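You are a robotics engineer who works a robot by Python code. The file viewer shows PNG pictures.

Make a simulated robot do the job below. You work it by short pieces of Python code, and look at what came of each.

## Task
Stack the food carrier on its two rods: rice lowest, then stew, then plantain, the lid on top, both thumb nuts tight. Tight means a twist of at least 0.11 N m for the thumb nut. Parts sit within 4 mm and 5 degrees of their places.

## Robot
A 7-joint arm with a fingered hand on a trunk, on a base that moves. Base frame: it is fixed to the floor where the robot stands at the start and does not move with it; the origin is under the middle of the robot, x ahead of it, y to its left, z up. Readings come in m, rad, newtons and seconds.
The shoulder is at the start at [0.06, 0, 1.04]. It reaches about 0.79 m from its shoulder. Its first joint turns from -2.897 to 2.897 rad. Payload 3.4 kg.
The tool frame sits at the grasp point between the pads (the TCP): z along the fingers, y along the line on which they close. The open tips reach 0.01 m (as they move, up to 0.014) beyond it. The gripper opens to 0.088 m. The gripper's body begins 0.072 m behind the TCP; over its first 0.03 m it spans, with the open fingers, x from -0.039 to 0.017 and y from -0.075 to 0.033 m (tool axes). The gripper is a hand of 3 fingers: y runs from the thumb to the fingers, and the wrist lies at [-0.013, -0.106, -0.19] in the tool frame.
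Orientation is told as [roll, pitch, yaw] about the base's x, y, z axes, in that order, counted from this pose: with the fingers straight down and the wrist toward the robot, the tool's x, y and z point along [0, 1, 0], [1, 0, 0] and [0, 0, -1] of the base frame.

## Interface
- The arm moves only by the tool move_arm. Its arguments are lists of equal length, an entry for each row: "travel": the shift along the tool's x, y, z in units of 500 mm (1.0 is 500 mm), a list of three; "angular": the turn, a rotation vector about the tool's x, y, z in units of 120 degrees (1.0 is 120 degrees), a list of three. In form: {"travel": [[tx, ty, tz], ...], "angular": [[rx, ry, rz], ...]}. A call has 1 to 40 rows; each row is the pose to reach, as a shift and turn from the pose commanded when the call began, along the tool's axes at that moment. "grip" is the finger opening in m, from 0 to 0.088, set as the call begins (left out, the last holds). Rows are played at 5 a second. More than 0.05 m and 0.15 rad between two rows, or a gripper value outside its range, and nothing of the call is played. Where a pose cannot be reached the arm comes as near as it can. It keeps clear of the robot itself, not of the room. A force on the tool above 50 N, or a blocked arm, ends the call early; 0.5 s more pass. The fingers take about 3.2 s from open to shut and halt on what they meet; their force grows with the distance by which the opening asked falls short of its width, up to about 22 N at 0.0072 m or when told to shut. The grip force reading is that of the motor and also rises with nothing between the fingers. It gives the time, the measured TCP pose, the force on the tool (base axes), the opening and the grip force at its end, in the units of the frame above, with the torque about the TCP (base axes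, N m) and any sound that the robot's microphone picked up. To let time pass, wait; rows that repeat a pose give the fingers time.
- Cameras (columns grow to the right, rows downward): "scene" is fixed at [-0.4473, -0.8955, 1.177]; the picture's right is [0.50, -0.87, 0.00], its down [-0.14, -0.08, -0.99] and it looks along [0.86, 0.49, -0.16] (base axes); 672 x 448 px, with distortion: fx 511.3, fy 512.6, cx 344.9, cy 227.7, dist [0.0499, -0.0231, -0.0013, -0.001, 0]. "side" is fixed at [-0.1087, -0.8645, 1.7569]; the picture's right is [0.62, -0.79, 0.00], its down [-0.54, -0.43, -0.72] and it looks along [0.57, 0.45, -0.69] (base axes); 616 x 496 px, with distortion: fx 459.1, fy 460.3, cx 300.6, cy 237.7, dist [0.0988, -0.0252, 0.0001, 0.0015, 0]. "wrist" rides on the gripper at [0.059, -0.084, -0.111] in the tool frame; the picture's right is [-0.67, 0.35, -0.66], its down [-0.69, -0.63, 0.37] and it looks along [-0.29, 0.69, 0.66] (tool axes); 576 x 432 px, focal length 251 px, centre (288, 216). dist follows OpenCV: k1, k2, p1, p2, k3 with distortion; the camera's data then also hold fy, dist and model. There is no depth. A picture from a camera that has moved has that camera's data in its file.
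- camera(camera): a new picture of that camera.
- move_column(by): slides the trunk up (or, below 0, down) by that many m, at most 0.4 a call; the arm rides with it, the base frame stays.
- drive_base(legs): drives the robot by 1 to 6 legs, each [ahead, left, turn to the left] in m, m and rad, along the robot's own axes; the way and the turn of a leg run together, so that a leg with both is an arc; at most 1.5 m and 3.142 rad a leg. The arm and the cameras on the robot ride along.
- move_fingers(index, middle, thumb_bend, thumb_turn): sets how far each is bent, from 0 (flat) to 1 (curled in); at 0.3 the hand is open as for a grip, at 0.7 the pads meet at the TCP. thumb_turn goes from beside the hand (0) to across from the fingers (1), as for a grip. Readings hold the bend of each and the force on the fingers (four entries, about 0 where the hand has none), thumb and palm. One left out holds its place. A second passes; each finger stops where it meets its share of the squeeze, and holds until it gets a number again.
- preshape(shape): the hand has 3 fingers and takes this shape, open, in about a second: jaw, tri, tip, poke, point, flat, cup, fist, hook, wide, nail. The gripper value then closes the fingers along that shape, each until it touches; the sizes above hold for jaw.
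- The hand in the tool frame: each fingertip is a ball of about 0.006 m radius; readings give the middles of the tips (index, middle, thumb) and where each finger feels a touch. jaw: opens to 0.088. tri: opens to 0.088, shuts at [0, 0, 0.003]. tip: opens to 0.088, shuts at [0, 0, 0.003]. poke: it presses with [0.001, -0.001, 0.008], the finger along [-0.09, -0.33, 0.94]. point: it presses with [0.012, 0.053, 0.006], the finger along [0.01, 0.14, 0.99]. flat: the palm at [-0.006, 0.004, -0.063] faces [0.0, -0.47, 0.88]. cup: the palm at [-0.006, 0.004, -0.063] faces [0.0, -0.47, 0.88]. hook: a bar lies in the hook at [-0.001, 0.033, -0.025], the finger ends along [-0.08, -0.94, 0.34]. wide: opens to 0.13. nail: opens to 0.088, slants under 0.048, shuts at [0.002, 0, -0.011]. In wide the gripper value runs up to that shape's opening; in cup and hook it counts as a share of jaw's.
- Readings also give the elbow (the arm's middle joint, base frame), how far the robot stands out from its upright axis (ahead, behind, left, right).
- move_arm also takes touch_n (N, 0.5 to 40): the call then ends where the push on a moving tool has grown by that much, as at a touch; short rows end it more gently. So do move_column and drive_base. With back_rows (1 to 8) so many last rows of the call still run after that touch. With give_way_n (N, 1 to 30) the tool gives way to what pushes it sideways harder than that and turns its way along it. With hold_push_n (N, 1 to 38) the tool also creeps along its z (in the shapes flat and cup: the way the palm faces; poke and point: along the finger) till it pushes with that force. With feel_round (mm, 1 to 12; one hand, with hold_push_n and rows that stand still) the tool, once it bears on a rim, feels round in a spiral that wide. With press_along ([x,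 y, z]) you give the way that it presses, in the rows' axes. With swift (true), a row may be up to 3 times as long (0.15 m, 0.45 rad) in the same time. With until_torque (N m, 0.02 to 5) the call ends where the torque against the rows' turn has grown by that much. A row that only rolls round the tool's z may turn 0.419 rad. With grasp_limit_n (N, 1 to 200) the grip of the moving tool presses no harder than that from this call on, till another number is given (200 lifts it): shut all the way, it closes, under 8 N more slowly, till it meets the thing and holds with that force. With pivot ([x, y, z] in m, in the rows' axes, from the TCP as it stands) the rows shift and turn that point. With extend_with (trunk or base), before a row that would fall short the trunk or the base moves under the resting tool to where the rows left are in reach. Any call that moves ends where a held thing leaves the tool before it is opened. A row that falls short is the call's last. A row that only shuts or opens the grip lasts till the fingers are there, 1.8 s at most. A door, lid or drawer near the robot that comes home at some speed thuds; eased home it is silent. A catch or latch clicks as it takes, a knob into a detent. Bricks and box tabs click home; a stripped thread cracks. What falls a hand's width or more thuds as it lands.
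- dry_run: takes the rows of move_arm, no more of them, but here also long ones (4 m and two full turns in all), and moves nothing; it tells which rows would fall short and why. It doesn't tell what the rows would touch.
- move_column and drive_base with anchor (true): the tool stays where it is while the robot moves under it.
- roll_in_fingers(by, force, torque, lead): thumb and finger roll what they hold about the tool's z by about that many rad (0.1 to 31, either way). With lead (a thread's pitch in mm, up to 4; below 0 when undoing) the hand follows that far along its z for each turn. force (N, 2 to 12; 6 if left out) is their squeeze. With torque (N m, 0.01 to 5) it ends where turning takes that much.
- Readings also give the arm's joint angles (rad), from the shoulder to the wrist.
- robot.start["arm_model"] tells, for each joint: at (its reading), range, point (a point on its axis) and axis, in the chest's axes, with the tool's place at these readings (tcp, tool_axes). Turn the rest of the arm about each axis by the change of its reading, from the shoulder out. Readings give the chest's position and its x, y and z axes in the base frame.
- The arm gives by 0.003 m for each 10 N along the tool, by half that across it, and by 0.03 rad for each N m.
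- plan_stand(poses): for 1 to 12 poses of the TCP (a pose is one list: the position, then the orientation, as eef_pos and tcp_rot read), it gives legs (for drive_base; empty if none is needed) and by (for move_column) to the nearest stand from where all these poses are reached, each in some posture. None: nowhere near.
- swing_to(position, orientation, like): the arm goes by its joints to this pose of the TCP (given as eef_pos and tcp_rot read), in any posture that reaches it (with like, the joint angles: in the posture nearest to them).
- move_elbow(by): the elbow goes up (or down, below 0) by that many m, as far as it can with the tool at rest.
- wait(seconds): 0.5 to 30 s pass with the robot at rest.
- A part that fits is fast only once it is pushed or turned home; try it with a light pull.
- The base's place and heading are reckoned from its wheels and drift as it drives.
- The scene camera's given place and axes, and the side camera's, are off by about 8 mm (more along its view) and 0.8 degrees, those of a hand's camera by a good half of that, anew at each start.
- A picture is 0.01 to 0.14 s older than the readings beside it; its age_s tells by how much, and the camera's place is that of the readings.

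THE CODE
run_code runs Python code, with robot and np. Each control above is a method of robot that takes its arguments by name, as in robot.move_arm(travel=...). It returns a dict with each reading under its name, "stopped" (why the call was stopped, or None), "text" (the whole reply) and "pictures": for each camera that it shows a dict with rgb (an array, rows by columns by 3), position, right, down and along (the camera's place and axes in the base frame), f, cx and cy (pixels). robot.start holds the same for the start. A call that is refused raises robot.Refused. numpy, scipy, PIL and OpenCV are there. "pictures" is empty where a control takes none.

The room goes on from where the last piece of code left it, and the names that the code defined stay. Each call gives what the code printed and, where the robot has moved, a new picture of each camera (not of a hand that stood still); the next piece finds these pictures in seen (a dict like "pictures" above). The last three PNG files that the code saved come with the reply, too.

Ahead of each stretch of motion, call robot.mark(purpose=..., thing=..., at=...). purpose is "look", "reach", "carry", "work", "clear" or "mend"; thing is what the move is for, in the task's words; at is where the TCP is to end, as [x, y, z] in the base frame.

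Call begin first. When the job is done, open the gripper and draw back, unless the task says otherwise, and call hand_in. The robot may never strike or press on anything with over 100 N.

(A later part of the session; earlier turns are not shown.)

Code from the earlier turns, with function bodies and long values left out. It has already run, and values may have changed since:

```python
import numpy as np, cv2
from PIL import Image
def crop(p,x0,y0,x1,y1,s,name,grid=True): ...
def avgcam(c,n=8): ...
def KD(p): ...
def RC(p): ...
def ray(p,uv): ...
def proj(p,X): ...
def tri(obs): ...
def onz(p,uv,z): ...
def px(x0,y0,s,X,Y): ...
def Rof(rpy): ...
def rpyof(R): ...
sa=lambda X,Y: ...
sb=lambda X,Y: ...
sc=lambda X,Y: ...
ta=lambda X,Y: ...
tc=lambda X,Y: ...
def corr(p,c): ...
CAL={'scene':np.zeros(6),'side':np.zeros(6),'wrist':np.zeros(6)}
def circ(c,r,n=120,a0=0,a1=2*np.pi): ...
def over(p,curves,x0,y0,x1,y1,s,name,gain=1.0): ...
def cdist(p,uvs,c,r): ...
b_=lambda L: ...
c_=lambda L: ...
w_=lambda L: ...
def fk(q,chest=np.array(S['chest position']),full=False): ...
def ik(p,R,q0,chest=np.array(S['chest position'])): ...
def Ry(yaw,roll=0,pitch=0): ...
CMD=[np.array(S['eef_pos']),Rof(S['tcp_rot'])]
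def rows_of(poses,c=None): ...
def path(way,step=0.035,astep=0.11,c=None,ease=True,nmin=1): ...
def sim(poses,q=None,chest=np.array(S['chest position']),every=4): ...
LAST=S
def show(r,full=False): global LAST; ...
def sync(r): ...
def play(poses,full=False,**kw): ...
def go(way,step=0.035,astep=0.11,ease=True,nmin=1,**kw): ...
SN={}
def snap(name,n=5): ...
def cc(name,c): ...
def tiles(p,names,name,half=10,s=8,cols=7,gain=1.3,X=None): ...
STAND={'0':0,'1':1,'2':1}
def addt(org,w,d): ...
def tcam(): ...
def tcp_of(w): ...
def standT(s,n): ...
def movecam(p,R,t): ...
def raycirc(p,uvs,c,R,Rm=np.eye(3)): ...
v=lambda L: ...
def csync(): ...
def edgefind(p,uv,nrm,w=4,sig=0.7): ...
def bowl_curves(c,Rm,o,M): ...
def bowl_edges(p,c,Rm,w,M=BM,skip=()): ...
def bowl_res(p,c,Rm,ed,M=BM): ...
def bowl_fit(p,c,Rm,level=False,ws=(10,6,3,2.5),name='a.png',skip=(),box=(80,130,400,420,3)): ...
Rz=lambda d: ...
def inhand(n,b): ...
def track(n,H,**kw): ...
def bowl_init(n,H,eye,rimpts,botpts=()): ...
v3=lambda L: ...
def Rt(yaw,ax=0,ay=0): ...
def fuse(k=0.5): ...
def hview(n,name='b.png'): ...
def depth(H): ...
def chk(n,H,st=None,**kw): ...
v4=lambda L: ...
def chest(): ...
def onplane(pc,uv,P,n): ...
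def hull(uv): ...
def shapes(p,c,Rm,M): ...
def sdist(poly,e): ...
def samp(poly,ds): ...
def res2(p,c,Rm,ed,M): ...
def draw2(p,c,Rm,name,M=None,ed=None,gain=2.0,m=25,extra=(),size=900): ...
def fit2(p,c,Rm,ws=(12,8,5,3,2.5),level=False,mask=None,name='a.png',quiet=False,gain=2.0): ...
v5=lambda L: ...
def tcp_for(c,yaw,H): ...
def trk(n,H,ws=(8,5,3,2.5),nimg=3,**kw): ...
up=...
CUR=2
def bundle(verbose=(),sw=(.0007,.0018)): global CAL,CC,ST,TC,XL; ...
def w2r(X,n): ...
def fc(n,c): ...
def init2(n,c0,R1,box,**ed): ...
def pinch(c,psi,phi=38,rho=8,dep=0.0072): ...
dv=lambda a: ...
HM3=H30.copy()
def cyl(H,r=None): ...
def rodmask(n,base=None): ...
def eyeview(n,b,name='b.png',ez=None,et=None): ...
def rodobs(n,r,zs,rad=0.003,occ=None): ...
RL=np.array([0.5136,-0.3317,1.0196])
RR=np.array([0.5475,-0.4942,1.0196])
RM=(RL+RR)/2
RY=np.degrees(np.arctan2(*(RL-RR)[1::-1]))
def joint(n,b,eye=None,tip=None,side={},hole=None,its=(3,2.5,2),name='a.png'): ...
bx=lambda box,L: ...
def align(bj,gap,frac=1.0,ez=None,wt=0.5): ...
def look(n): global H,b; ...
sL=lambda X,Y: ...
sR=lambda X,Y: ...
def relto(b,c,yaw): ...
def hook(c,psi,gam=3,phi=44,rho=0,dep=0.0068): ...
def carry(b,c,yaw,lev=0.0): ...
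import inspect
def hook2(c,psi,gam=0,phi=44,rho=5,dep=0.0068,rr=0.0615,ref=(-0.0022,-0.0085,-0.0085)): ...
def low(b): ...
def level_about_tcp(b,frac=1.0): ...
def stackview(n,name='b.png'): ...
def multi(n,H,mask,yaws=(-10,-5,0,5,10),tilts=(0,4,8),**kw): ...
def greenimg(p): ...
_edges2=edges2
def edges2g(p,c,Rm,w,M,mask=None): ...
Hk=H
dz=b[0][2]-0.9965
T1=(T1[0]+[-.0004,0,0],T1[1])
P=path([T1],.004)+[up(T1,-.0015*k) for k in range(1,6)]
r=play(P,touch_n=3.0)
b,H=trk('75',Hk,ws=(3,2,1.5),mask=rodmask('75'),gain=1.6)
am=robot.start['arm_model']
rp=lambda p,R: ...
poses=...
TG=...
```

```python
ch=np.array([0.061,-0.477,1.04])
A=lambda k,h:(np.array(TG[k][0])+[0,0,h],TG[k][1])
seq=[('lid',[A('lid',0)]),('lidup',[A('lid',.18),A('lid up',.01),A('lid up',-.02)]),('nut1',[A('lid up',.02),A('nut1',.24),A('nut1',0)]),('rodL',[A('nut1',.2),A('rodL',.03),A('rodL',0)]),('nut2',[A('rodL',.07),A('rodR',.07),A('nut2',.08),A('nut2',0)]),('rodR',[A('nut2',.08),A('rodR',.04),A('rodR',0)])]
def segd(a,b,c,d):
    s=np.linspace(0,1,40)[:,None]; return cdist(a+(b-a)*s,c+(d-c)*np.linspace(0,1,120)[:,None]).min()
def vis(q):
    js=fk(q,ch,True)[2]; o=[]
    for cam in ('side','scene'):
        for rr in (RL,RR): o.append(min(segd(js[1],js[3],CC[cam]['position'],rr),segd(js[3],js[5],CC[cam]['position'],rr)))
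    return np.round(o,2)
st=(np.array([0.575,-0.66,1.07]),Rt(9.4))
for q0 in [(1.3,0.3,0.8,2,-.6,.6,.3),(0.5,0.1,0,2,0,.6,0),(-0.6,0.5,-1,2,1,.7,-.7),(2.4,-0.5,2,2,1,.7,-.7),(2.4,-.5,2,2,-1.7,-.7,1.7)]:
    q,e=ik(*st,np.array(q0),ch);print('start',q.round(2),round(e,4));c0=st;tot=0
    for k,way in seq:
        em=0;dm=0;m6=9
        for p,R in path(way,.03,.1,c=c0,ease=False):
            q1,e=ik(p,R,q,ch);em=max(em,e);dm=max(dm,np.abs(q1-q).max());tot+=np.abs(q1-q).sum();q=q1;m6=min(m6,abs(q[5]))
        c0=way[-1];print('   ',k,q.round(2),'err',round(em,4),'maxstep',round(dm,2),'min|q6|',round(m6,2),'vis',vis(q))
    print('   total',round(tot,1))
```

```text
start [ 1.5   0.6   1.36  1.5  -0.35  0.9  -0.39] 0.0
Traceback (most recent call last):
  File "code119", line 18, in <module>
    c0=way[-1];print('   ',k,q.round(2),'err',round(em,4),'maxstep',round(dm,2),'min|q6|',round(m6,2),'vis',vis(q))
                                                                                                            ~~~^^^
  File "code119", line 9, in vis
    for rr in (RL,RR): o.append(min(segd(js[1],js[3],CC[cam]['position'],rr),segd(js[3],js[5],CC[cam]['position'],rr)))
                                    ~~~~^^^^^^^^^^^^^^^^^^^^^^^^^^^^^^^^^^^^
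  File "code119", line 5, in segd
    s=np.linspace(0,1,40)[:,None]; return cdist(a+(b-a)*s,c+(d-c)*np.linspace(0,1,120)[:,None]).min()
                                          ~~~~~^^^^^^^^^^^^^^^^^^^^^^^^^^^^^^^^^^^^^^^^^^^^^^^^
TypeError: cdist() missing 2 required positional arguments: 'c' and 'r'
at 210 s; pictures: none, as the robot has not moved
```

```python
def segd(a,b,c,d):
    s=np.linspace(0,1,40)[:,None]; return np.linalg.norm((a+(b-a)*s)[:,None]-(c+(d-c)*np.linspace(0,1,120)[:,None])[None],axis=2).min()
for q0 in [(1.3,0.3,0.8,2,-.6,.6,.3),(0.5,0.1,0,2,0,.6,0),(-0.6,0.5,-1,2,1,.7,-.7),(2.4,-0.5,2,2,1,.7,-.7),(2.4,-.5,2,2,-1.7,-.7,1.7)]:
    q,e=ik(*st,np.array(q0),ch);print('start',q.round(2),round(e,4));c0=st;tot=0
    for k,way in seq:
        em=0;dm=0;m6=9
        for p,R in path(way,.03,.1,c=c0,ease=False):
            q1,e=ik(p,R,q,ch);em=max(em,e);dm=max(dm,np.abs(q1-q).max());tot+=np.abs(q1-q).sum();q=q1;m6=min(m6,abs(q[5]))
        c0=way[-1];print('   ',k,q.round(2),'err',round(em,4),'maxstep',round(dm,2),'min|q6|',round(m6,2),'vis',vis(q))
    print('   total',round(tot,1))
```

```text
start [ 1.5   0.6   1.36  1.5  -0.35  0.9  -0.39] 0.0
    lid [ 1.4   0.82  1.06  1.78 -0.54  0.43 -0.41] err 0.0 maxstep 0.07 min|q6| 0.43 vis [0.18 0.13 0.02 0.08]
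    lidup [ 1.93  0.26  2.16  1.97 -0.32  0.69  0.15] err 0.0 maxstep 0.12 min|q6| 0.5 vis [0.02 0.13 0.07 0.17]
    nut1 [ 2.21 -0.7   2.56  1.78  0.86  0.19 -0.43] err 0.0 maxstep 0.29 min|q6| 0.19 vis [0.04 0.21 0.04 0.18]
    rodL [ 1.   -0.33  1.2   2.04  0.47  0.6  -0.23] err 0.0 maxstep 0.36 min|q6| 0.27 vis [0.09 0.21 0.08 0.18]
    nut2 [ 0.89  1.04  0.42  1.08 -0.42  0.45  0.02] err 0.0 maxstep 0.1 min|q6| 0.45 vis [0.19 0.13 0.   0.05]
    rodR [ 0.99 -0.09  0.86  2.    0.25  0.56 -0.28] err 0.0 maxstep 0.1 min|q6| 0.51 vis [0.01 0.08 0.08 0.18]
   total 28.0
start [ 0.7   0.26  0.19  1.5   0.45  0.92 -0.89] 0.0
    lid [ 0.84  0.53  0.31  1.78  0.68  0.46 -1.33] err 0.0 maxstep 0.07 min|q6| 0.46 vis [0.09 0.07 0.04 0.12]
    lidup [ 0.5  -0.16  0.55  1.96  0.26  0.68 -0.29] err 0.0 maxstep 0.1 min|q6| 0.53 vis [0.05 0.15 0.08 0.18]
    nut1 [-0.32  0.62  0.17  1.78 -1.12  0.25  1.25] err 0.0 maxstep 0.17 min|q6| 0.25 vis [0.04 0.19 0.04 0.18]
    rodL [ 0.2  -0.11  0.54  2.04 -0.06  0.55  0.18] err 0.0 maxstep 0.16 min|q6| 0.32 vis [0.08 0.2  0.08 0.18]
    nut2 [ 0.66  1.   -0.    1.08  0.26  0.44 -0.37] err 0.0 maxstep 0.1 min|q6| 0.44 vis [0.16 0.1  0.   0.06]
    rodR [ 0.31 -0.06  0.21  2.    0.13  0.55 -0.18] err 0.0 maxstep 0.1 min|q6| 0.49 vis [0.01 0.08 0.07 0.18]
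   total 27.8
start [-0.26  0.41 -1.04  1.5   0.94  1.1  -1.14] 0.0
    lid [-0.05  0.65 -0.78  1.78  1.4   0.83 -1.69] err 0.0 maxstep 0.08 min|q6| 0.83 vis [0.03 0.04 0.05 0.11]
    lidup [-0.76 -0.16 -0.6   1.96 -0.08  0.66 -0.03] err 0.0 maxstep 0.19 min|q6| 0.66 vis [0.04 0.14 0.07 0.17]
    nut1 [-0.74  0.64 -0.35  1.78  0.11  0.13  0.22] err 0.0 maxstep 0.1 min|q6| 0.13 vis [0.04 0.21 0.04 0.18]
    rodL [-0.86 -0.11 -0.47  2.04 -0.28  0.57  0.35] err 0.0 maxstep 0.12 min|q6| 0.2 vis [0.08 0.19 0.07 0.18]
    nut2 [ 0.34  1.09 -0.61  1.08  1.08  0.59 -0.77] err 0.0 maxstep 0.14 min|q6| 0.59 vis [0.13 0.07 0.01 0.07]
    rodR [-0.68 -0.08 -0.74  2.   -0.01  0.55 -0.07] err 0.0 maxstep 0.16 min|q6| 0.55 vis [0.   0.08 0.07 0.17]
   total 30.0
start [ 2.84 -0.44  2.02  1.5   0.99  1.13 -1.17] 0.0
    lid [ 2.85 -0.9   1.99  1.78  1.65  1.08 -1.7 ] err 0.0 maxstep 0.12 min|q6| 1.01 vis [0.03 0.04 0.05 0.09]
    lidup [ 1.67 -0.96  1.13  1.97  1.35  1.26 -0.93] err 0.0 maxstep 0.16 min|q6| 1.11 vis [0.07 0.15 0.08 0.18]
    nut1 [ 1.72 -1.39  1.72  1.78  1.84  0.86 -0.73] err 0.0 maxstep 0.09 min|q6| 0.86 vis [0.04 0.21 0.04 0.18]
    rodL [ 1.47 -1.14  1.17  2.04  1.43  1.21 -0.76] err 0.0 maxstep 0.11 min|q6| 0.9 vis [0.09 0.21 0.08 0.18]
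    nut2 [ 2.85 -1.46  1.73  1.56  2.03  0.79 -1.01] err 0.0634 maxstep 0.13 min|q6| 0.79 vis [0.08 0.07 0.01 0.01]
    rodR [ 1.96 -1.13  1.19  2.    1.54  1.32 -0.98] err 0.0611 maxstep 0.11 min|q6| 0.85 vis [0.02 0.08 0.08 0.18]
   total 25.6
start [ 2.75 -0.55  1.85  1.5  -2.01 -1.21  1.93] 0.0
    lid [ 2.85 -0.9   1.99  1.78 -1.49 -1.08  1.44] err 0.0 maxstep 0.12 min|q6| 1.02 vis [0.03 0.04 0.05 0.09]
    lidup [ 1.67 -0.96  1.13  1.96 -1.79 -1.26  2.21] err 0.0 maxstep 0.16 min|q6| 1.11 vis [0.07 0.15 0.08 0.18]
    nut1 [ 1.72 -1.39  1.72  1.78 -1.3  -0.86  2.42] err 0.0 maxstep 0.09 min|q6| 0.86 vis [0.04 0.21 0.04 0.18]
    rodL [ 1.47 -1.14  1.16  2.04 -1.71 -1.21  2.38] err 0.0 maxstep 0.11 min|q6| 0.9 vis [0.09 0.21 0.08 0.18]
    nut2 [ 2.85 -1.46  1.73  1.56 -1.11 -0.79  2.13] err 0.0635 maxstep 0.13 min|q6| 0.79 vis [0.08 0.07 0.01 0.01]
    rodR [ 1.96 -1.13  1.19  2.   -1.6  -1.32  2.16] err 0.0611 maxstep 0.11 min|q6| 0.85 vis [0.02 0.08 0.08 0.18]
   total 25.5
at 210 s; pictures: none, as the robot has not moved
```

```python
T=(np.array([0.458,-0.40,1.085]),CMD[1])
robot.mark(purpose='clear',thing='plantain',at=T[0].tolist())
r=robot.move_fingers(index=0.72,middle=0.72,thumb_bend=0.38);show(r);print(r['fingertips'],r['bend'])
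assert max(r['finger forces'])<7
way=[(CMD[0]+dv(-10)*.002+[0,0,.012],CMD[1]),(CMD[0]+[-.001,0,.035],CMD[1]),T]
r=go(way,step=.025)
snap('76',6);STAND['76']=CUR
c=np.r_[RM[:2],.9965];b,H=trk('76',(CMD[1].T@(c-CMD[0]),CMD[1].T@Rz(RY)),ws=(4,3,2),mask=rodmask('76',HM3),gain=1.6)
stackview('76')
```

```text
t 211.8 stop None pos [0.4804, -0.3955, 0.9881] rot [-12.55 -32.6    8.94] F [1.3, 0.4, 2.8] T [0.04, -0.03, -0.02] w 0.0355 1.2 ff [2.7, 0.0, 0.0, 0.0, 0.0, 0.0]
   cmd [ 0.4796 -0.3964  0.9869] [-12.15 -32.66   8.54] q [1.372, 0.314, 0.887, 2.166, -0.862, -0.475, 0.194]
[[0.0059, 0.0094, 0.0022], [-0.0083, 0.0018, 0.001], [-0.0009, -0.0425, 0.0032]] [0.7, 0.72, 0.39, 0.99]
t 213.7 stop None pos [0.4578, -0.3988, 1.0855] rot [-12.61 -32.49   8.88] F [0.4, 1.0, 0.5] T [0.01, 0.04, -0.03] w 0.03 0.0 ff [0.0, 0.1, 0.1, 0.0, 0.0, 0.1]
   cmd [ 0.458 -0.4    1.085] [-12.15 -32.66   8.54] q [1.571, -0.091, 0.948, 2.114, -1.382, -0.602, 1.004]
bowl [ 0.5315 -0.413   0.997 ] rpy [  0.19  -0.01 100.41] med 0.14 eyes [ 0.5165 -0.3314  0.9854] [ 0.5465 -0.4946  0.9854]
    a.png box 72 190 4
   moved in hand (bowl axes) mm [-0.1 -0.4  0.3] deg [ 0.   -0.34 -1.53] depth [-87.3 -91.6 -63.1]
at 214 s; pictures: scene, wrist, side, a.png, b.png
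```

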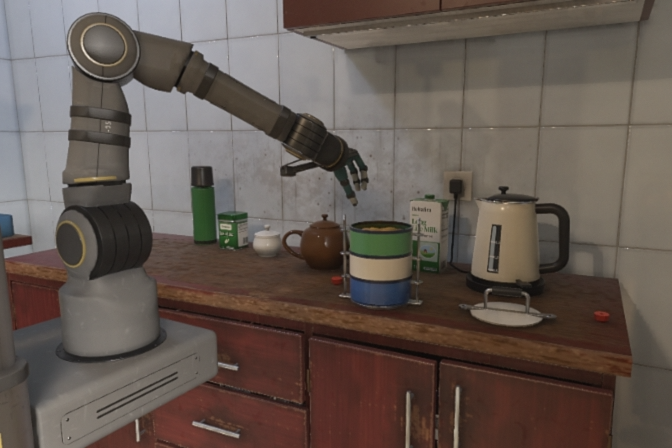

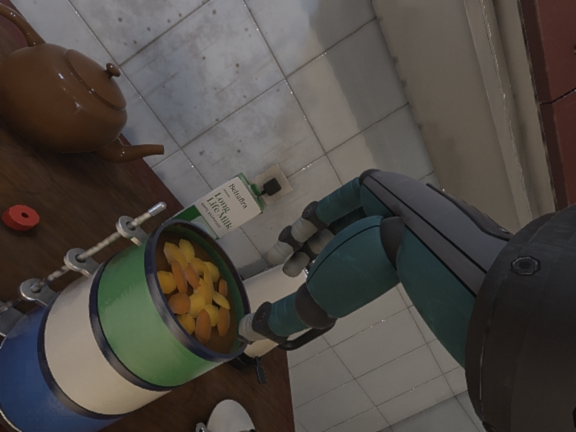

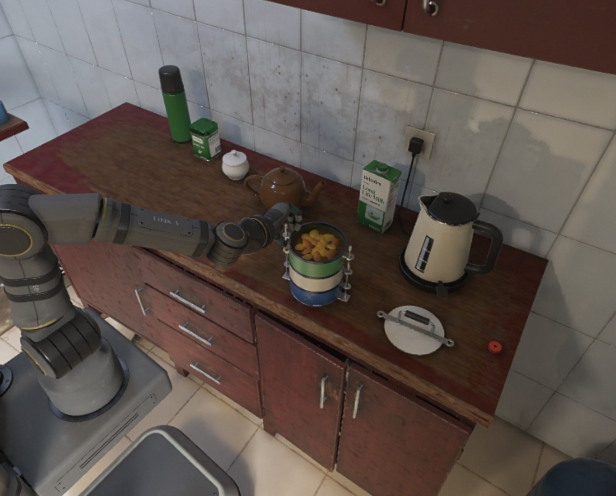

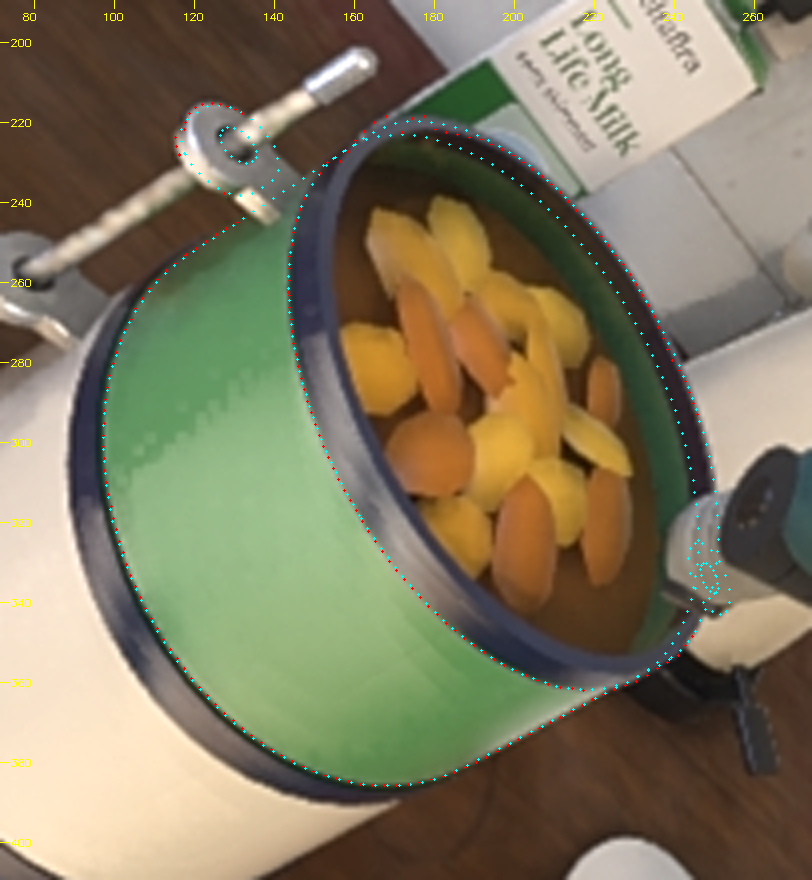

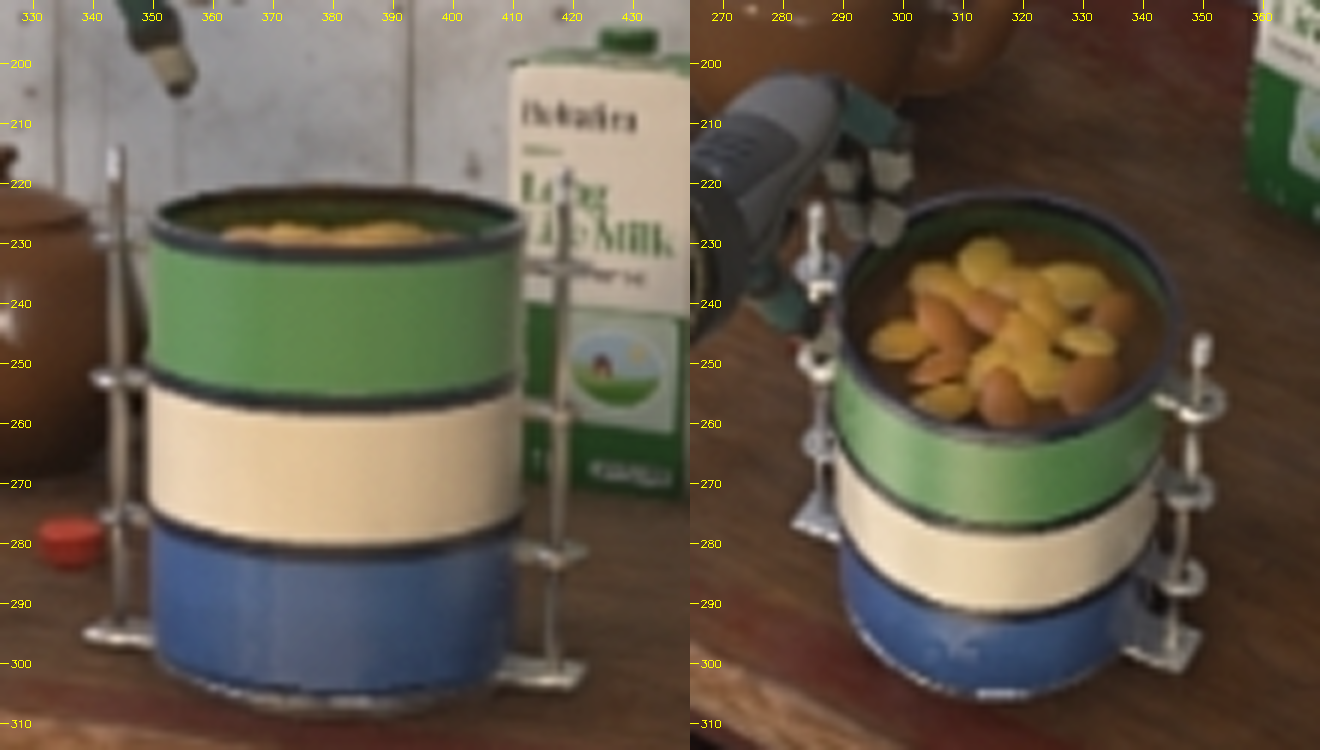

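```python
robot.mark(purpose='reach',thing='lid',at=[0.569,-0.674,0.882])
r=robot.drive_base(legs=[[0.112,-0.253,0.0]]);sync(r);show(r,True)
fuse(1.0);CUR=3
snap('77',6);STAND['77']=CUR
names=['s1','s2','s3','s4','s5','s6','s7','s10','milk','rodL_top','rodR_top','rodR_base','nut1','nut2','lidL','lidR','hL','hR']
org77=tiles(cc('77','wrist'),names,'a.png',half=12,s=8,cols=6,gain=1.5)
q0=np.array(r['joint angles']);Tp=(np.array([0.566,-0.674,0.955]),Rt(9.4))
q1,e=ik(*Tp,np.array([0.8,0.45,0.25,1.7,0.55,0.6,-1.1]),chest());print(q1.round(2),e)
for s in np.linspace(0,1,9):
    p,R=fk(q0+(q1-q0)*s,chest());print(p.round(3),np.degrees(rpyof(R)).round(0))
```

```text
clock: 215.7
eef_pos: [0.5652, -0.6525, 1.0855]
tcp_rot: [-0.22, -0.568, 0.151]
ft_force: [0.2, 0.4, -0.1]
wrist_torque: [0.0, 0.02, -0.02]
gripper_width: 0.03
gripper_force: 0.1
shape: fingers
bend: [0.72, 0.72, 0.39, 1.0]
finger forces: [0.0, 0.0, 0.0, 0.1, 0.0, 0.0]
fingertips: [[0.005, 0.002, 0.0011], [-0.0093, 0.0031, -0.0003], [-0.0022, -0.0423, 0.003]]
joint angles: [1.571, -0.093, 0.946, 2.114, -1.384, -0.604, 1.005]
elbow: [0.1474, -0.4752, 1.3025]
trunk travel left (down, up): [-0.514, 0.076]
robot x, y, heading: [0.0626, -0.4777, -0.01]
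stands out: [0.532, 0.277, 0.274, 0.275]
chest position: [0.059, -0.4768, 1.0406]
chest axes: [[1.0, -0.0096, 0.0007], [0.0096, 1.0, -0.0008], [-0.0007, 0.0008, 1.0]]
   fuse d [ 1.5  0.2 -0.3] [-0.05  0.01  0.02]
[ 0.81  0.38  0.27  1.73  0.57  0.63 -1.14] 9.99582541196291e-07
[ 0.57  -0.648  1.084] [-13. -32.   9.]
[ 0.581 -0.695  1.104] [-19. -36.   4.]
[ 0.579 -0.736  1.104] [-22. -35.  -3.]
[ 0.571 -0.764  1.087] [-22. -30.  -9.]
[ 0.562 -0.776  1.057] [-21. -22. -12.]
[ 0.554 -0.77   1.023] [-18. -13. -13.]
[ 0.552 -0.748  0.991] [-14.  -5.  -9.]
[ 0.556 -0.714  0.968] [-7. -0. -1.]
[ 0.566 -0.674  0.955] [0. 0. 9.]
at 216 s; pictures: scene, wrist, side, a.png
```

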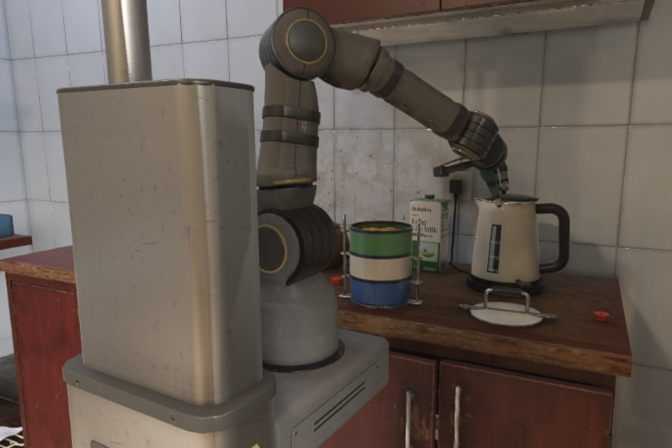

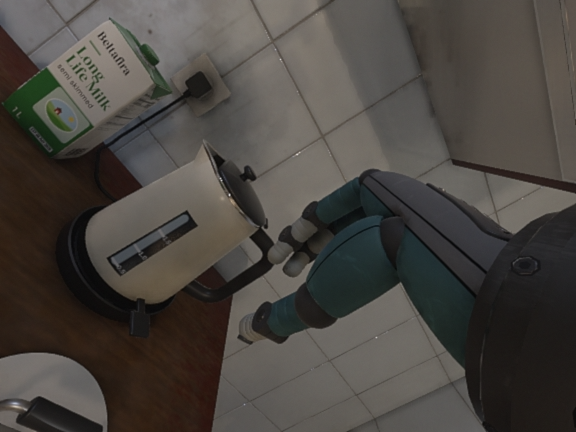

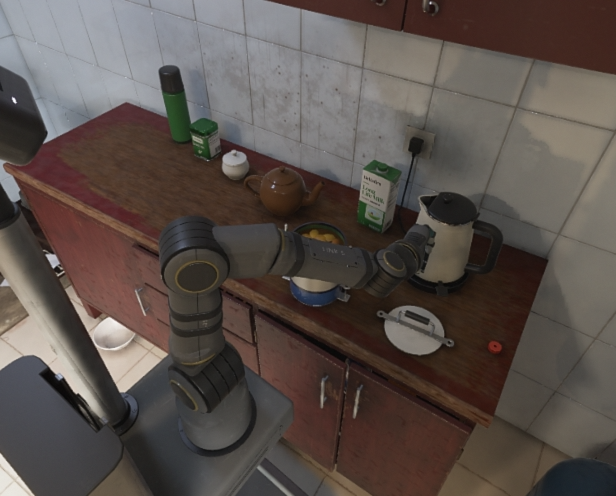

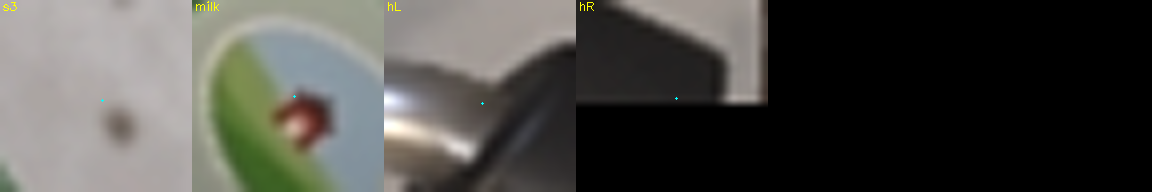

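```python
addt(org77,'w77',{'s3':(119,126),'milk':(303,121)})
cands=[]
for g in np.linspace(0,1,7):
    q1,e=ik(*Tp,np.array([0.8,0.45,0.25,1.7,0.55,0.6,-1.1])*(1-g)+g*np.array([1.5,0.75,1.25,1.73,-0.6,0.6,-0.3]),chest())
    ps=np.array([fk(q0+(q1-q0)*s,chest())[0] for s in np.linspace(0,1,21)]);L=np.linalg.norm(np.diff(ps,axis=0),axis=1).sum()
    print(q1.round(2),round(L,3),ps.min(0).round(3),ps.max(0).round(3));cands.append((L,q1,ps))
L,q1,ps=cands[3]
assert ps[:,0].max()<0.61
r=robot.swing_to(position=Tp[0].tolist(),orientation=[float(x) for x in rpyof(Tp[1])],like=q1.tolist());CMD[0],CMD[1]=Tp[0].copy(),Tp[1];show(r,True)
snap('78',6);STAND['78']=CUR
org78=tiles(cc('78','wrist'),names,'a.png',half=12,s=8,cols=6,gain=1.5)
Image.fromarray(np.clip(SN['78']['wrist']['rgb']*1.4,0,255).astype(np.uint8)).resize((1152,864),Image.LANCZOS).save('b.png')
```

```text
[ 0.81  0.38  0.27  1.73  0.57  0.63 -1.14] 0.322 [ 0.552 -0.776  0.955] [ 0.581 -0.648  1.106]
[ 0.98  0.41  0.48  1.73  0.43  0.6  -1.05] 0.306 [ 0.558 -0.77   0.955] [ 0.583 -0.648  1.104]
[ 1.14  0.45  0.68  1.73  0.27  0.58 -0.93] 0.288 [ 0.563 -0.763  0.955] [ 0.585 -0.648  1.1  ]
[ 1.28  0.51  0.87  1.73  0.06  0.56 -0.79] 0.267 [ 0.566 -0.753  0.955] [ 0.588 -0.648  1.096]
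[ 1.39  0.59  1.04  1.73 -0.16  0.57 -0.63] 0.245 [ 0.566 -0.743  0.955] [ 0.591 -0.648  1.09 ]
[ 1.47  0.69  1.17  1.73 -0.37  0.59 -0.48] 0.224 [ 0.566 -0.733  0.955] [ 0.594 -0.648  1.086]
[ 1.52  0.78  1.28  1.73 -0.58  0.63 -0.34] 0.206 [ 0.566 -0.722  0.955] [ 0.597 -0.648  1.084]
clock: 218.1
eef_pos: [0.5662, -0.6744, 0.9554]
tcp_rot: [0.0, 0.002, 0.163]
ft_force: [0.3, 0.3, -0.3]
wrist_torque: [-0.03, -0.04, -0.01]
gripper_width: 0.03
gripper_force: 0.1
shape: fingers
bend: [0.72, 0.72, 0.39, 1.0]
finger forces: [0.1, 0.0, 0.0, 0.0, 0.1, 0.0]
fingertips: [[0.005, 0.002, 0.0011], [-0.0093, 0.0031, -0.0003], [-0.0022, -0.0423, 0.003]]
joint angles: [1.253, 0.513, 0.852, 1.721, 0.072, 0.564, -0.792]
elbow: [0.1898, -0.612, 1.2566]
trunk travel left (down, up): [-0.514, 0.076]
robot x, y, heading: [0.0626, -0.4775, -0.01]
stands out: [0.551, 0.277, 0.274, 0.276]
chest position: [0.059, -0.4764, 1.0408]
chest axes: [[1.0, -0.0096, 0.0003], [0.0096, 1.0, -0.0001], [-0.0003, 0.0001, 1.0]]
at 218 s; pictures: scene, wrist, side, a.png, b.png
```

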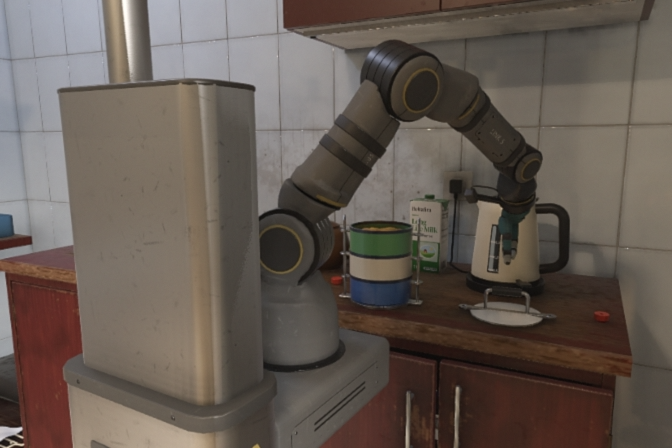

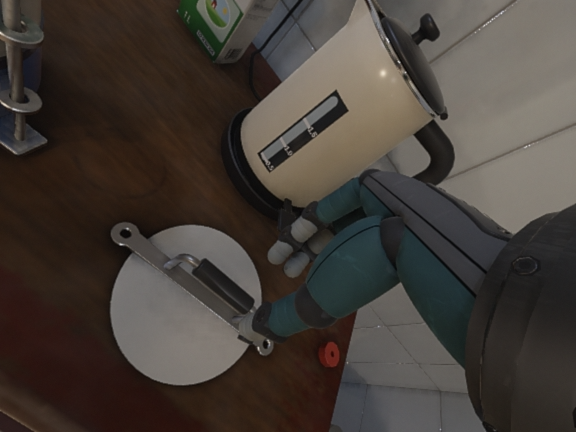

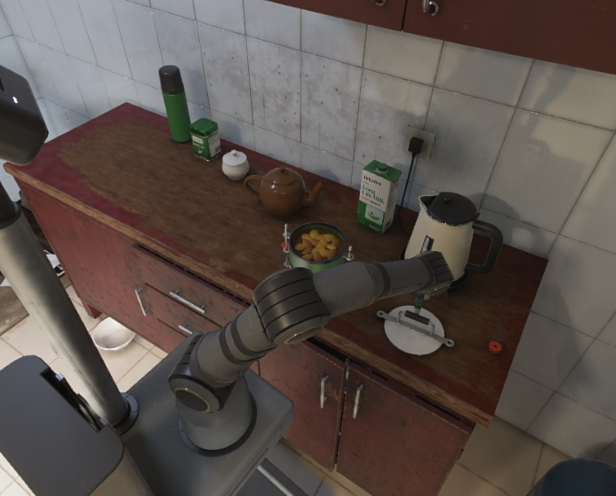

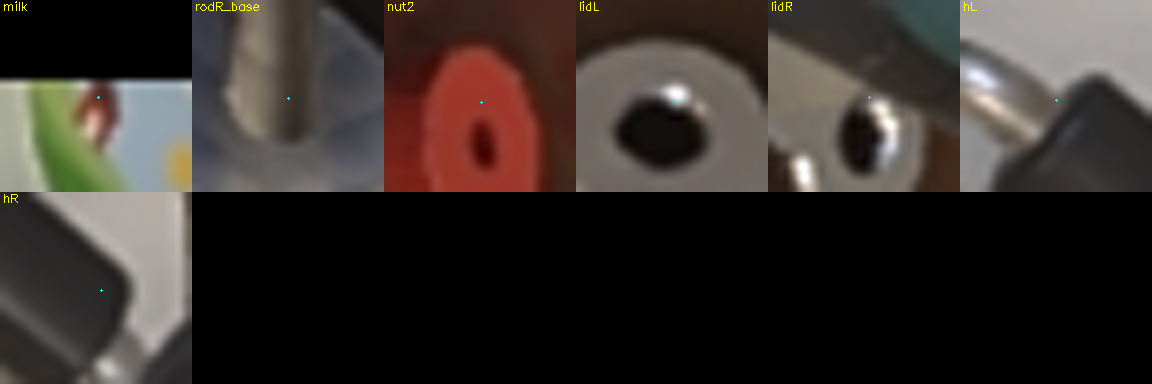

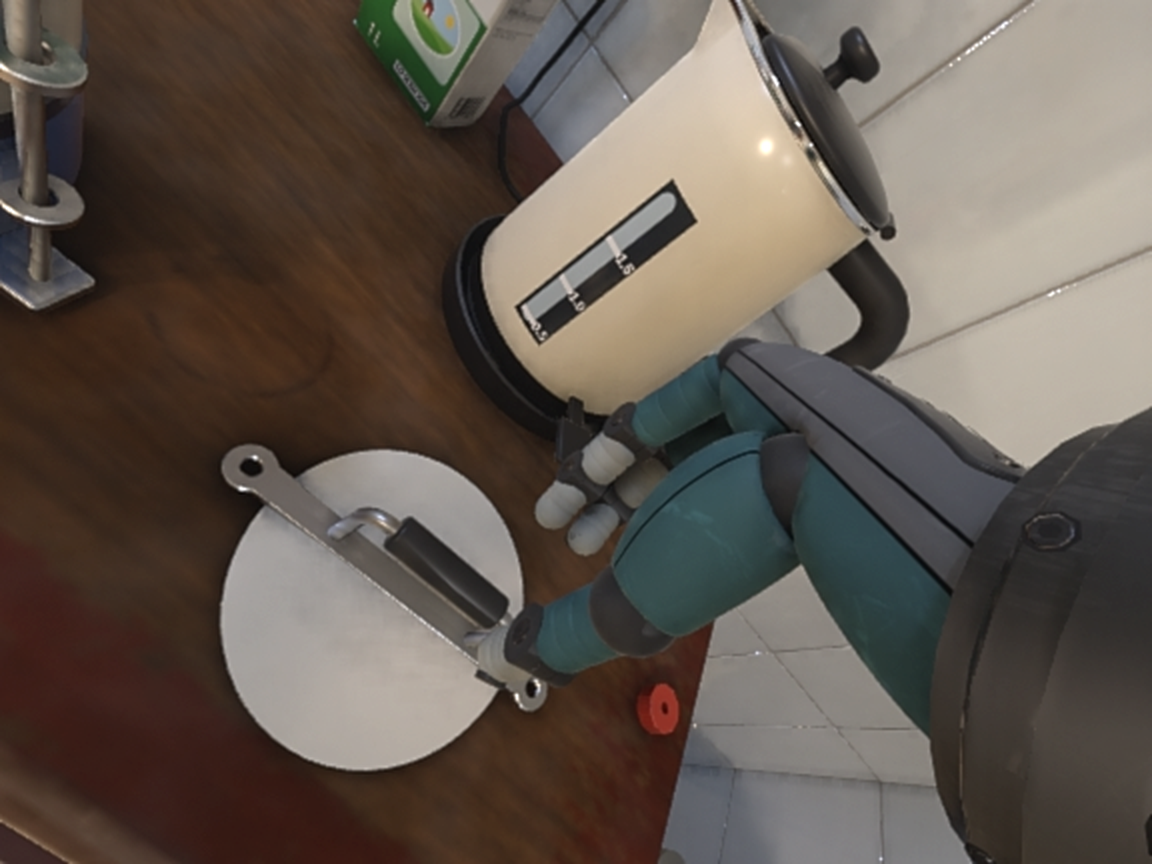

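```python
addt(org78,'w78',{'milk':(98,117),'rodR_base':(272,113),'nut2':(484,145),'lidL':(663,126),'lidR':(868,137),'hL':(1047,129),'hR':(100,322)})
CAL0=dict(CAL)
bundle(verbose=('rod','nut','lid','hL','hR'))
for k in ['rodL_top','rodR_top','nut1','nut2','lidL','lidR','hL','hR']: print(k,w2r(XL[k],'78'))
crop(np.clip(SN['78']['wrist']['rgb']*1.6,0,255),100,210,290,395,5,'a.png')
crop(np.clip(SN['78']['scene']['rgb']*1.6,0,255),450,275,565,335,10,'b.png')
crop(np.clip(SN['77']['wrist']['rgb']*1.8,0,255),0,380,120,432,9,'c.png')
```

```text
cost 50.55700300193283 257 TC [ 0.0584 -0.0839 -0.1111]
scene [ 0.0067 -0.0057  0.0001 -0.0064 -0.016   0.0013] sd [0.0021 0.0011 0.002  0.001  0.0023 0.001 ]
side [-0.0043 -0.0031  0.0041  0.0016  0.0045  0.0029] sd [0.0019 0.0014 0.002  0.0011 0.0019 0.0017]
wrist [-0.0023 -0.0009 -0.0072  0.0005  0.0069 -0.0015] sd [0.0006 0.0006 0.0008 0.0016 0.0015 0.0014]
stands [[ 0.0011  0.0006 -0.0004]
 [-0.0007  0.0005  0.0027]
 [ 0.0016 -0.0014  0.0066]] [0.0012 0.0015 0.0023 0.0016 0.0032 0.0038 0.0017 0.0021 0.0028]
rodL_base [ 0.514  -0.3299  0.8379] [1.1 1.3 0.8] {'scene': [-0.3, -0.4], 'side': [0.3, -0.1], 'w0': [-0.8, -0.0], 'w21': [0.0, 0.1]}
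rodL_top [ 0.5139 -0.3293  1.0195] [1.2 1.2 0.7] {'scene': [0.0, -0.1], 'side': [0.0, 0.3], 'w0': [0.2, -0.2]}
rodR_base [ 0.547  -0.4912  0.8381] [1.4 1.4 0.9] {'scene': [0.2, 0.1], 'side': [-0.1, -0.4], 'w78': [0.0, 0.1]}
rodR_top [ 0.5472 -0.4915  1.02  ] [1.4 1.4 0.7] {'scene': [0.1, 0.1], 'side': [-0.0, 0.1]}
nut1 [ 0.5941 -0.2579  0.8462] [1.4 1.4 0.9] {'scene': [-0.1, 0.1], 'side': [-0.0, -0.1], 'w0': [-0.0, -0.0], 'w1': [0.3, 0.0]}
nut2 [ 0.6338 -0.8373  0.8464] [2.  1.8 0.9] {'scene': [-0.1, -0.0], 'side': [0.0, 0.3], 'w78': [0.0, -0.1]}
lidL [ 0.5547 -0.5903  0.843 ] [1.5 1.4 1. ] {'scene': [0.2, -0.0], 'side': [0.1, 0.0], 'w78': [-0.0, 0.0]}
lidR [ 0.5818 -0.7546  0.8431] [1.8 1.6 0.9] {'scene': [-0.2, -0.1], 'side': [0.1, 0.1], 'w78': [-0.1, -0.0]}
hL [ 0.5636 -0.6456  0.8826] [1.6 1.5 0.9] {'scene': [0.2, 0.0], 'side': [-0.4, -0.2], 'w78': [0.0, 0.0]}
hR [ 0.5742 -0.6999  0.8827] [1.7 1.6 0.9] {'scene': [-0.0, 0.1], 'side': [0.3, -0.1], 'w78': [-0.1, 0.0]}
wE1 [0.4144 0.0911 0.8738] [1.2 1.3 0.8] {'scene': [1.0, -0.2], 'side': [0.1, -0.1], 'w0': [-0.1, 0.2], 'w1': [-0.5, -0.1]}
[np.float64(0.1656), np.float64(0.1665), np.float64(0.1661), np.float64(0.1662)]
rodL_top [ 0.5133 -0.3309  1.0195]
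rodR_top [ 0.5455 -0.4934  1.02  ]
nut1 [ 0.5939 -0.2601  0.8462]
nut2 [ 0.6298 -0.8397  0.8464]
lidL [ 0.5523 -0.5922  0.843 ]
lidR [ 0.5783 -0.7566  0.8431]
hL [ 0.5609 -0.6475  0.8826]
hR [ 0.5712 -0.7019  0.8827]
at 218 s; pictures: a.png, b.png, c.png
```

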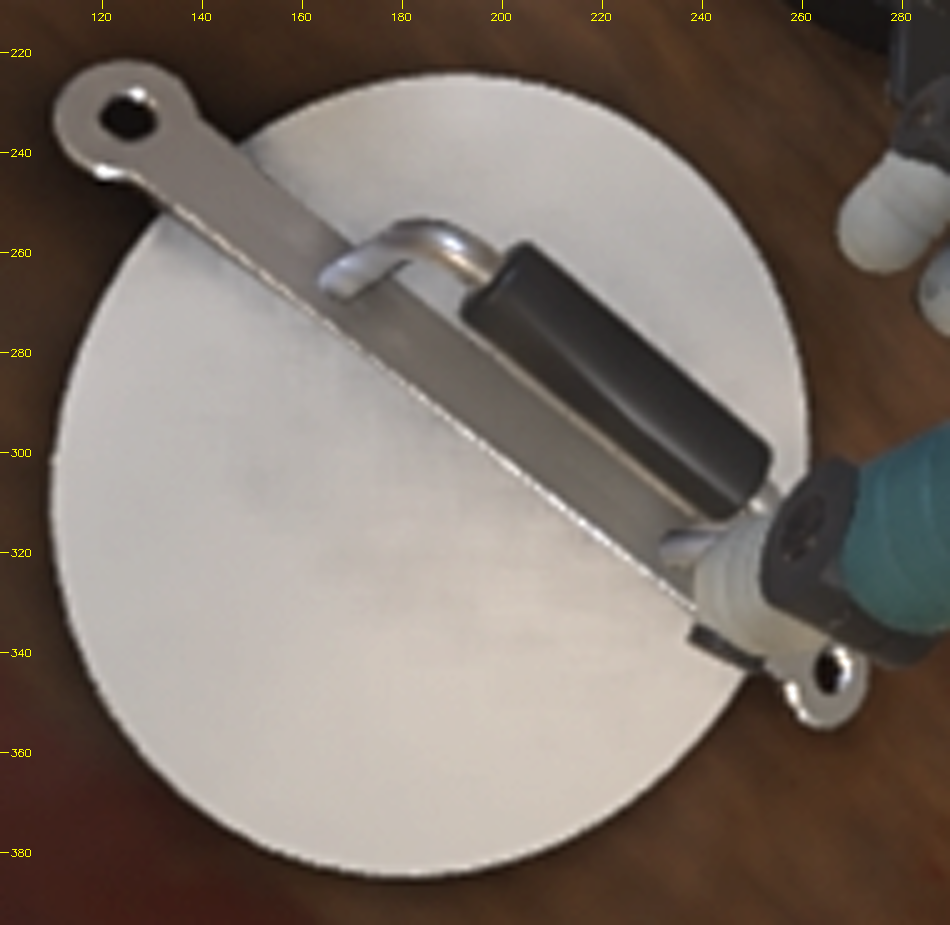

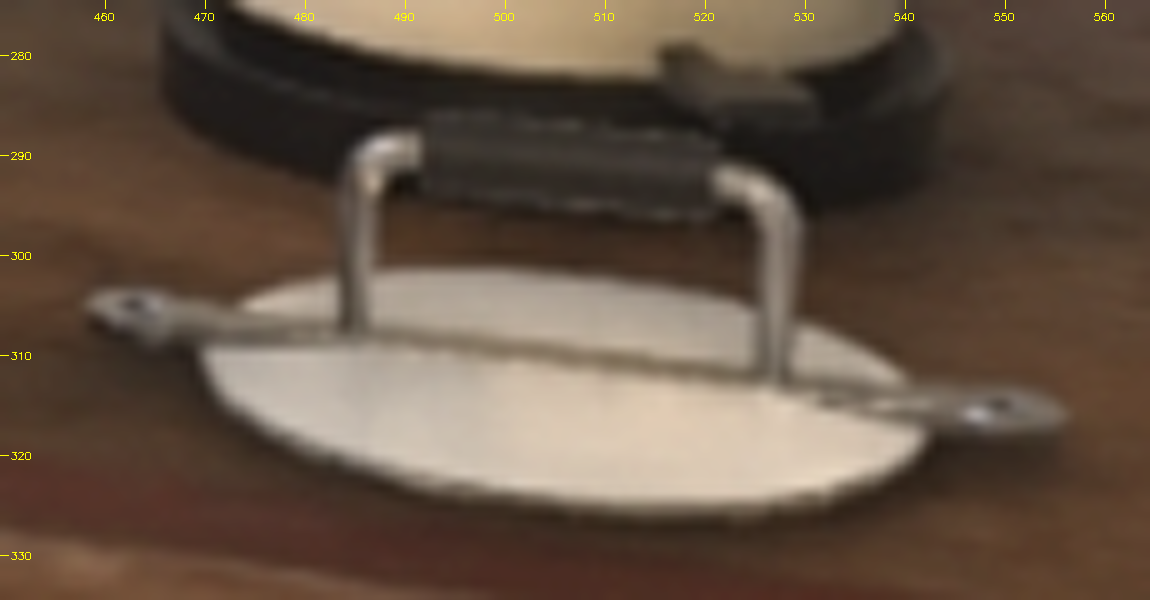

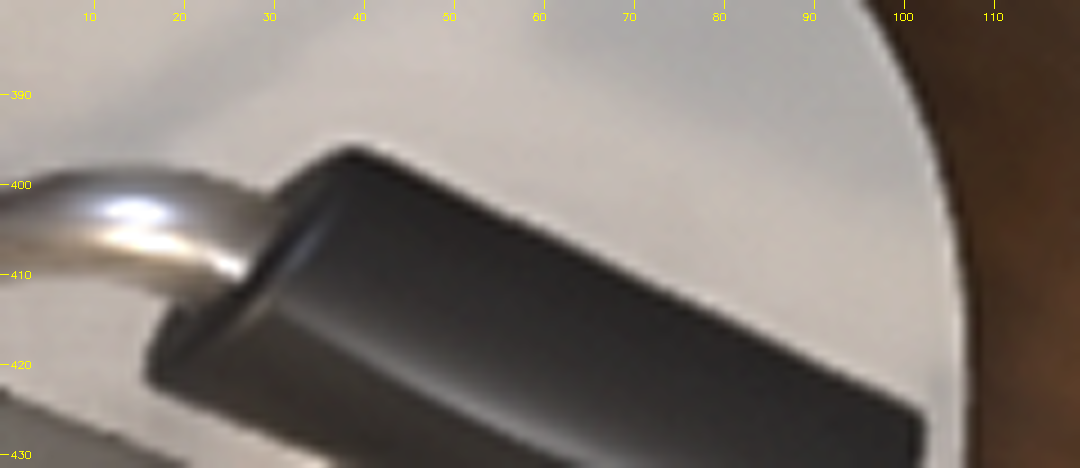

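```python
RL=w2r(XL['rodL_top'],'78');RR=w2r(XL['rodR_top'],'78');RL[2]=RR[2]=1.0196;RM=(RL+RR)/2;RY=np.degrees(np.arctan2(*(RL-RR)[1::-1]));print(RL,RR,RY)
T=(np.array([0.5657,-0.6738,0.8850]),Rt(9.2))
robot.mark(purpose='reach',thing='lid',at=T[0].tolist())
r=go([T],step=.008,grip=0.042);print(r['shape'],r['fingertips'])
snap('79',5);STAND['79']=CUR
w=cc('79','wrist');p,R=tcp_of(SN['79']['wrist'])
over(w,[[w2r(XL[k],'79')] for k in ['lidL','lidR','hL','hR']]+[[p+R@np.array(t)] for t in r['fingertips']]+[[p+R@[0,0,.003]]],120,150,380,390,4,'a.png',1.6);hview('79')
```

```text
[ 0.5133 -0.3309  1.0196] [ 0.5455 -0.4934  1.0196] 101.2222111524449
t 220.6 stop None pos [0.5658, -0.6742, 0.8848] rot [0.   0.11 9.34] F [0.4, 0.9, 0.1] T [-0.01, 0.01, -0.01] w 0.0411 0.1 ff [0.0, 0.0, 0.1, 0.1, 0.0, 0.0]
   cmd [ 0.5657 -0.6738  0.885 ] [0.  0.  9.2] q [1.204, 0.649, 0.785, 1.784, 0.023, 0.389, -0.833]
jaw [[0.0047, 0.0271, 0.0035], [-0.009, 0.0276, 0.0034], [0.0003, -0.0283, 0.0026]]
at 221 s; pictures: scene, wrist, side, a.png, b.png
```

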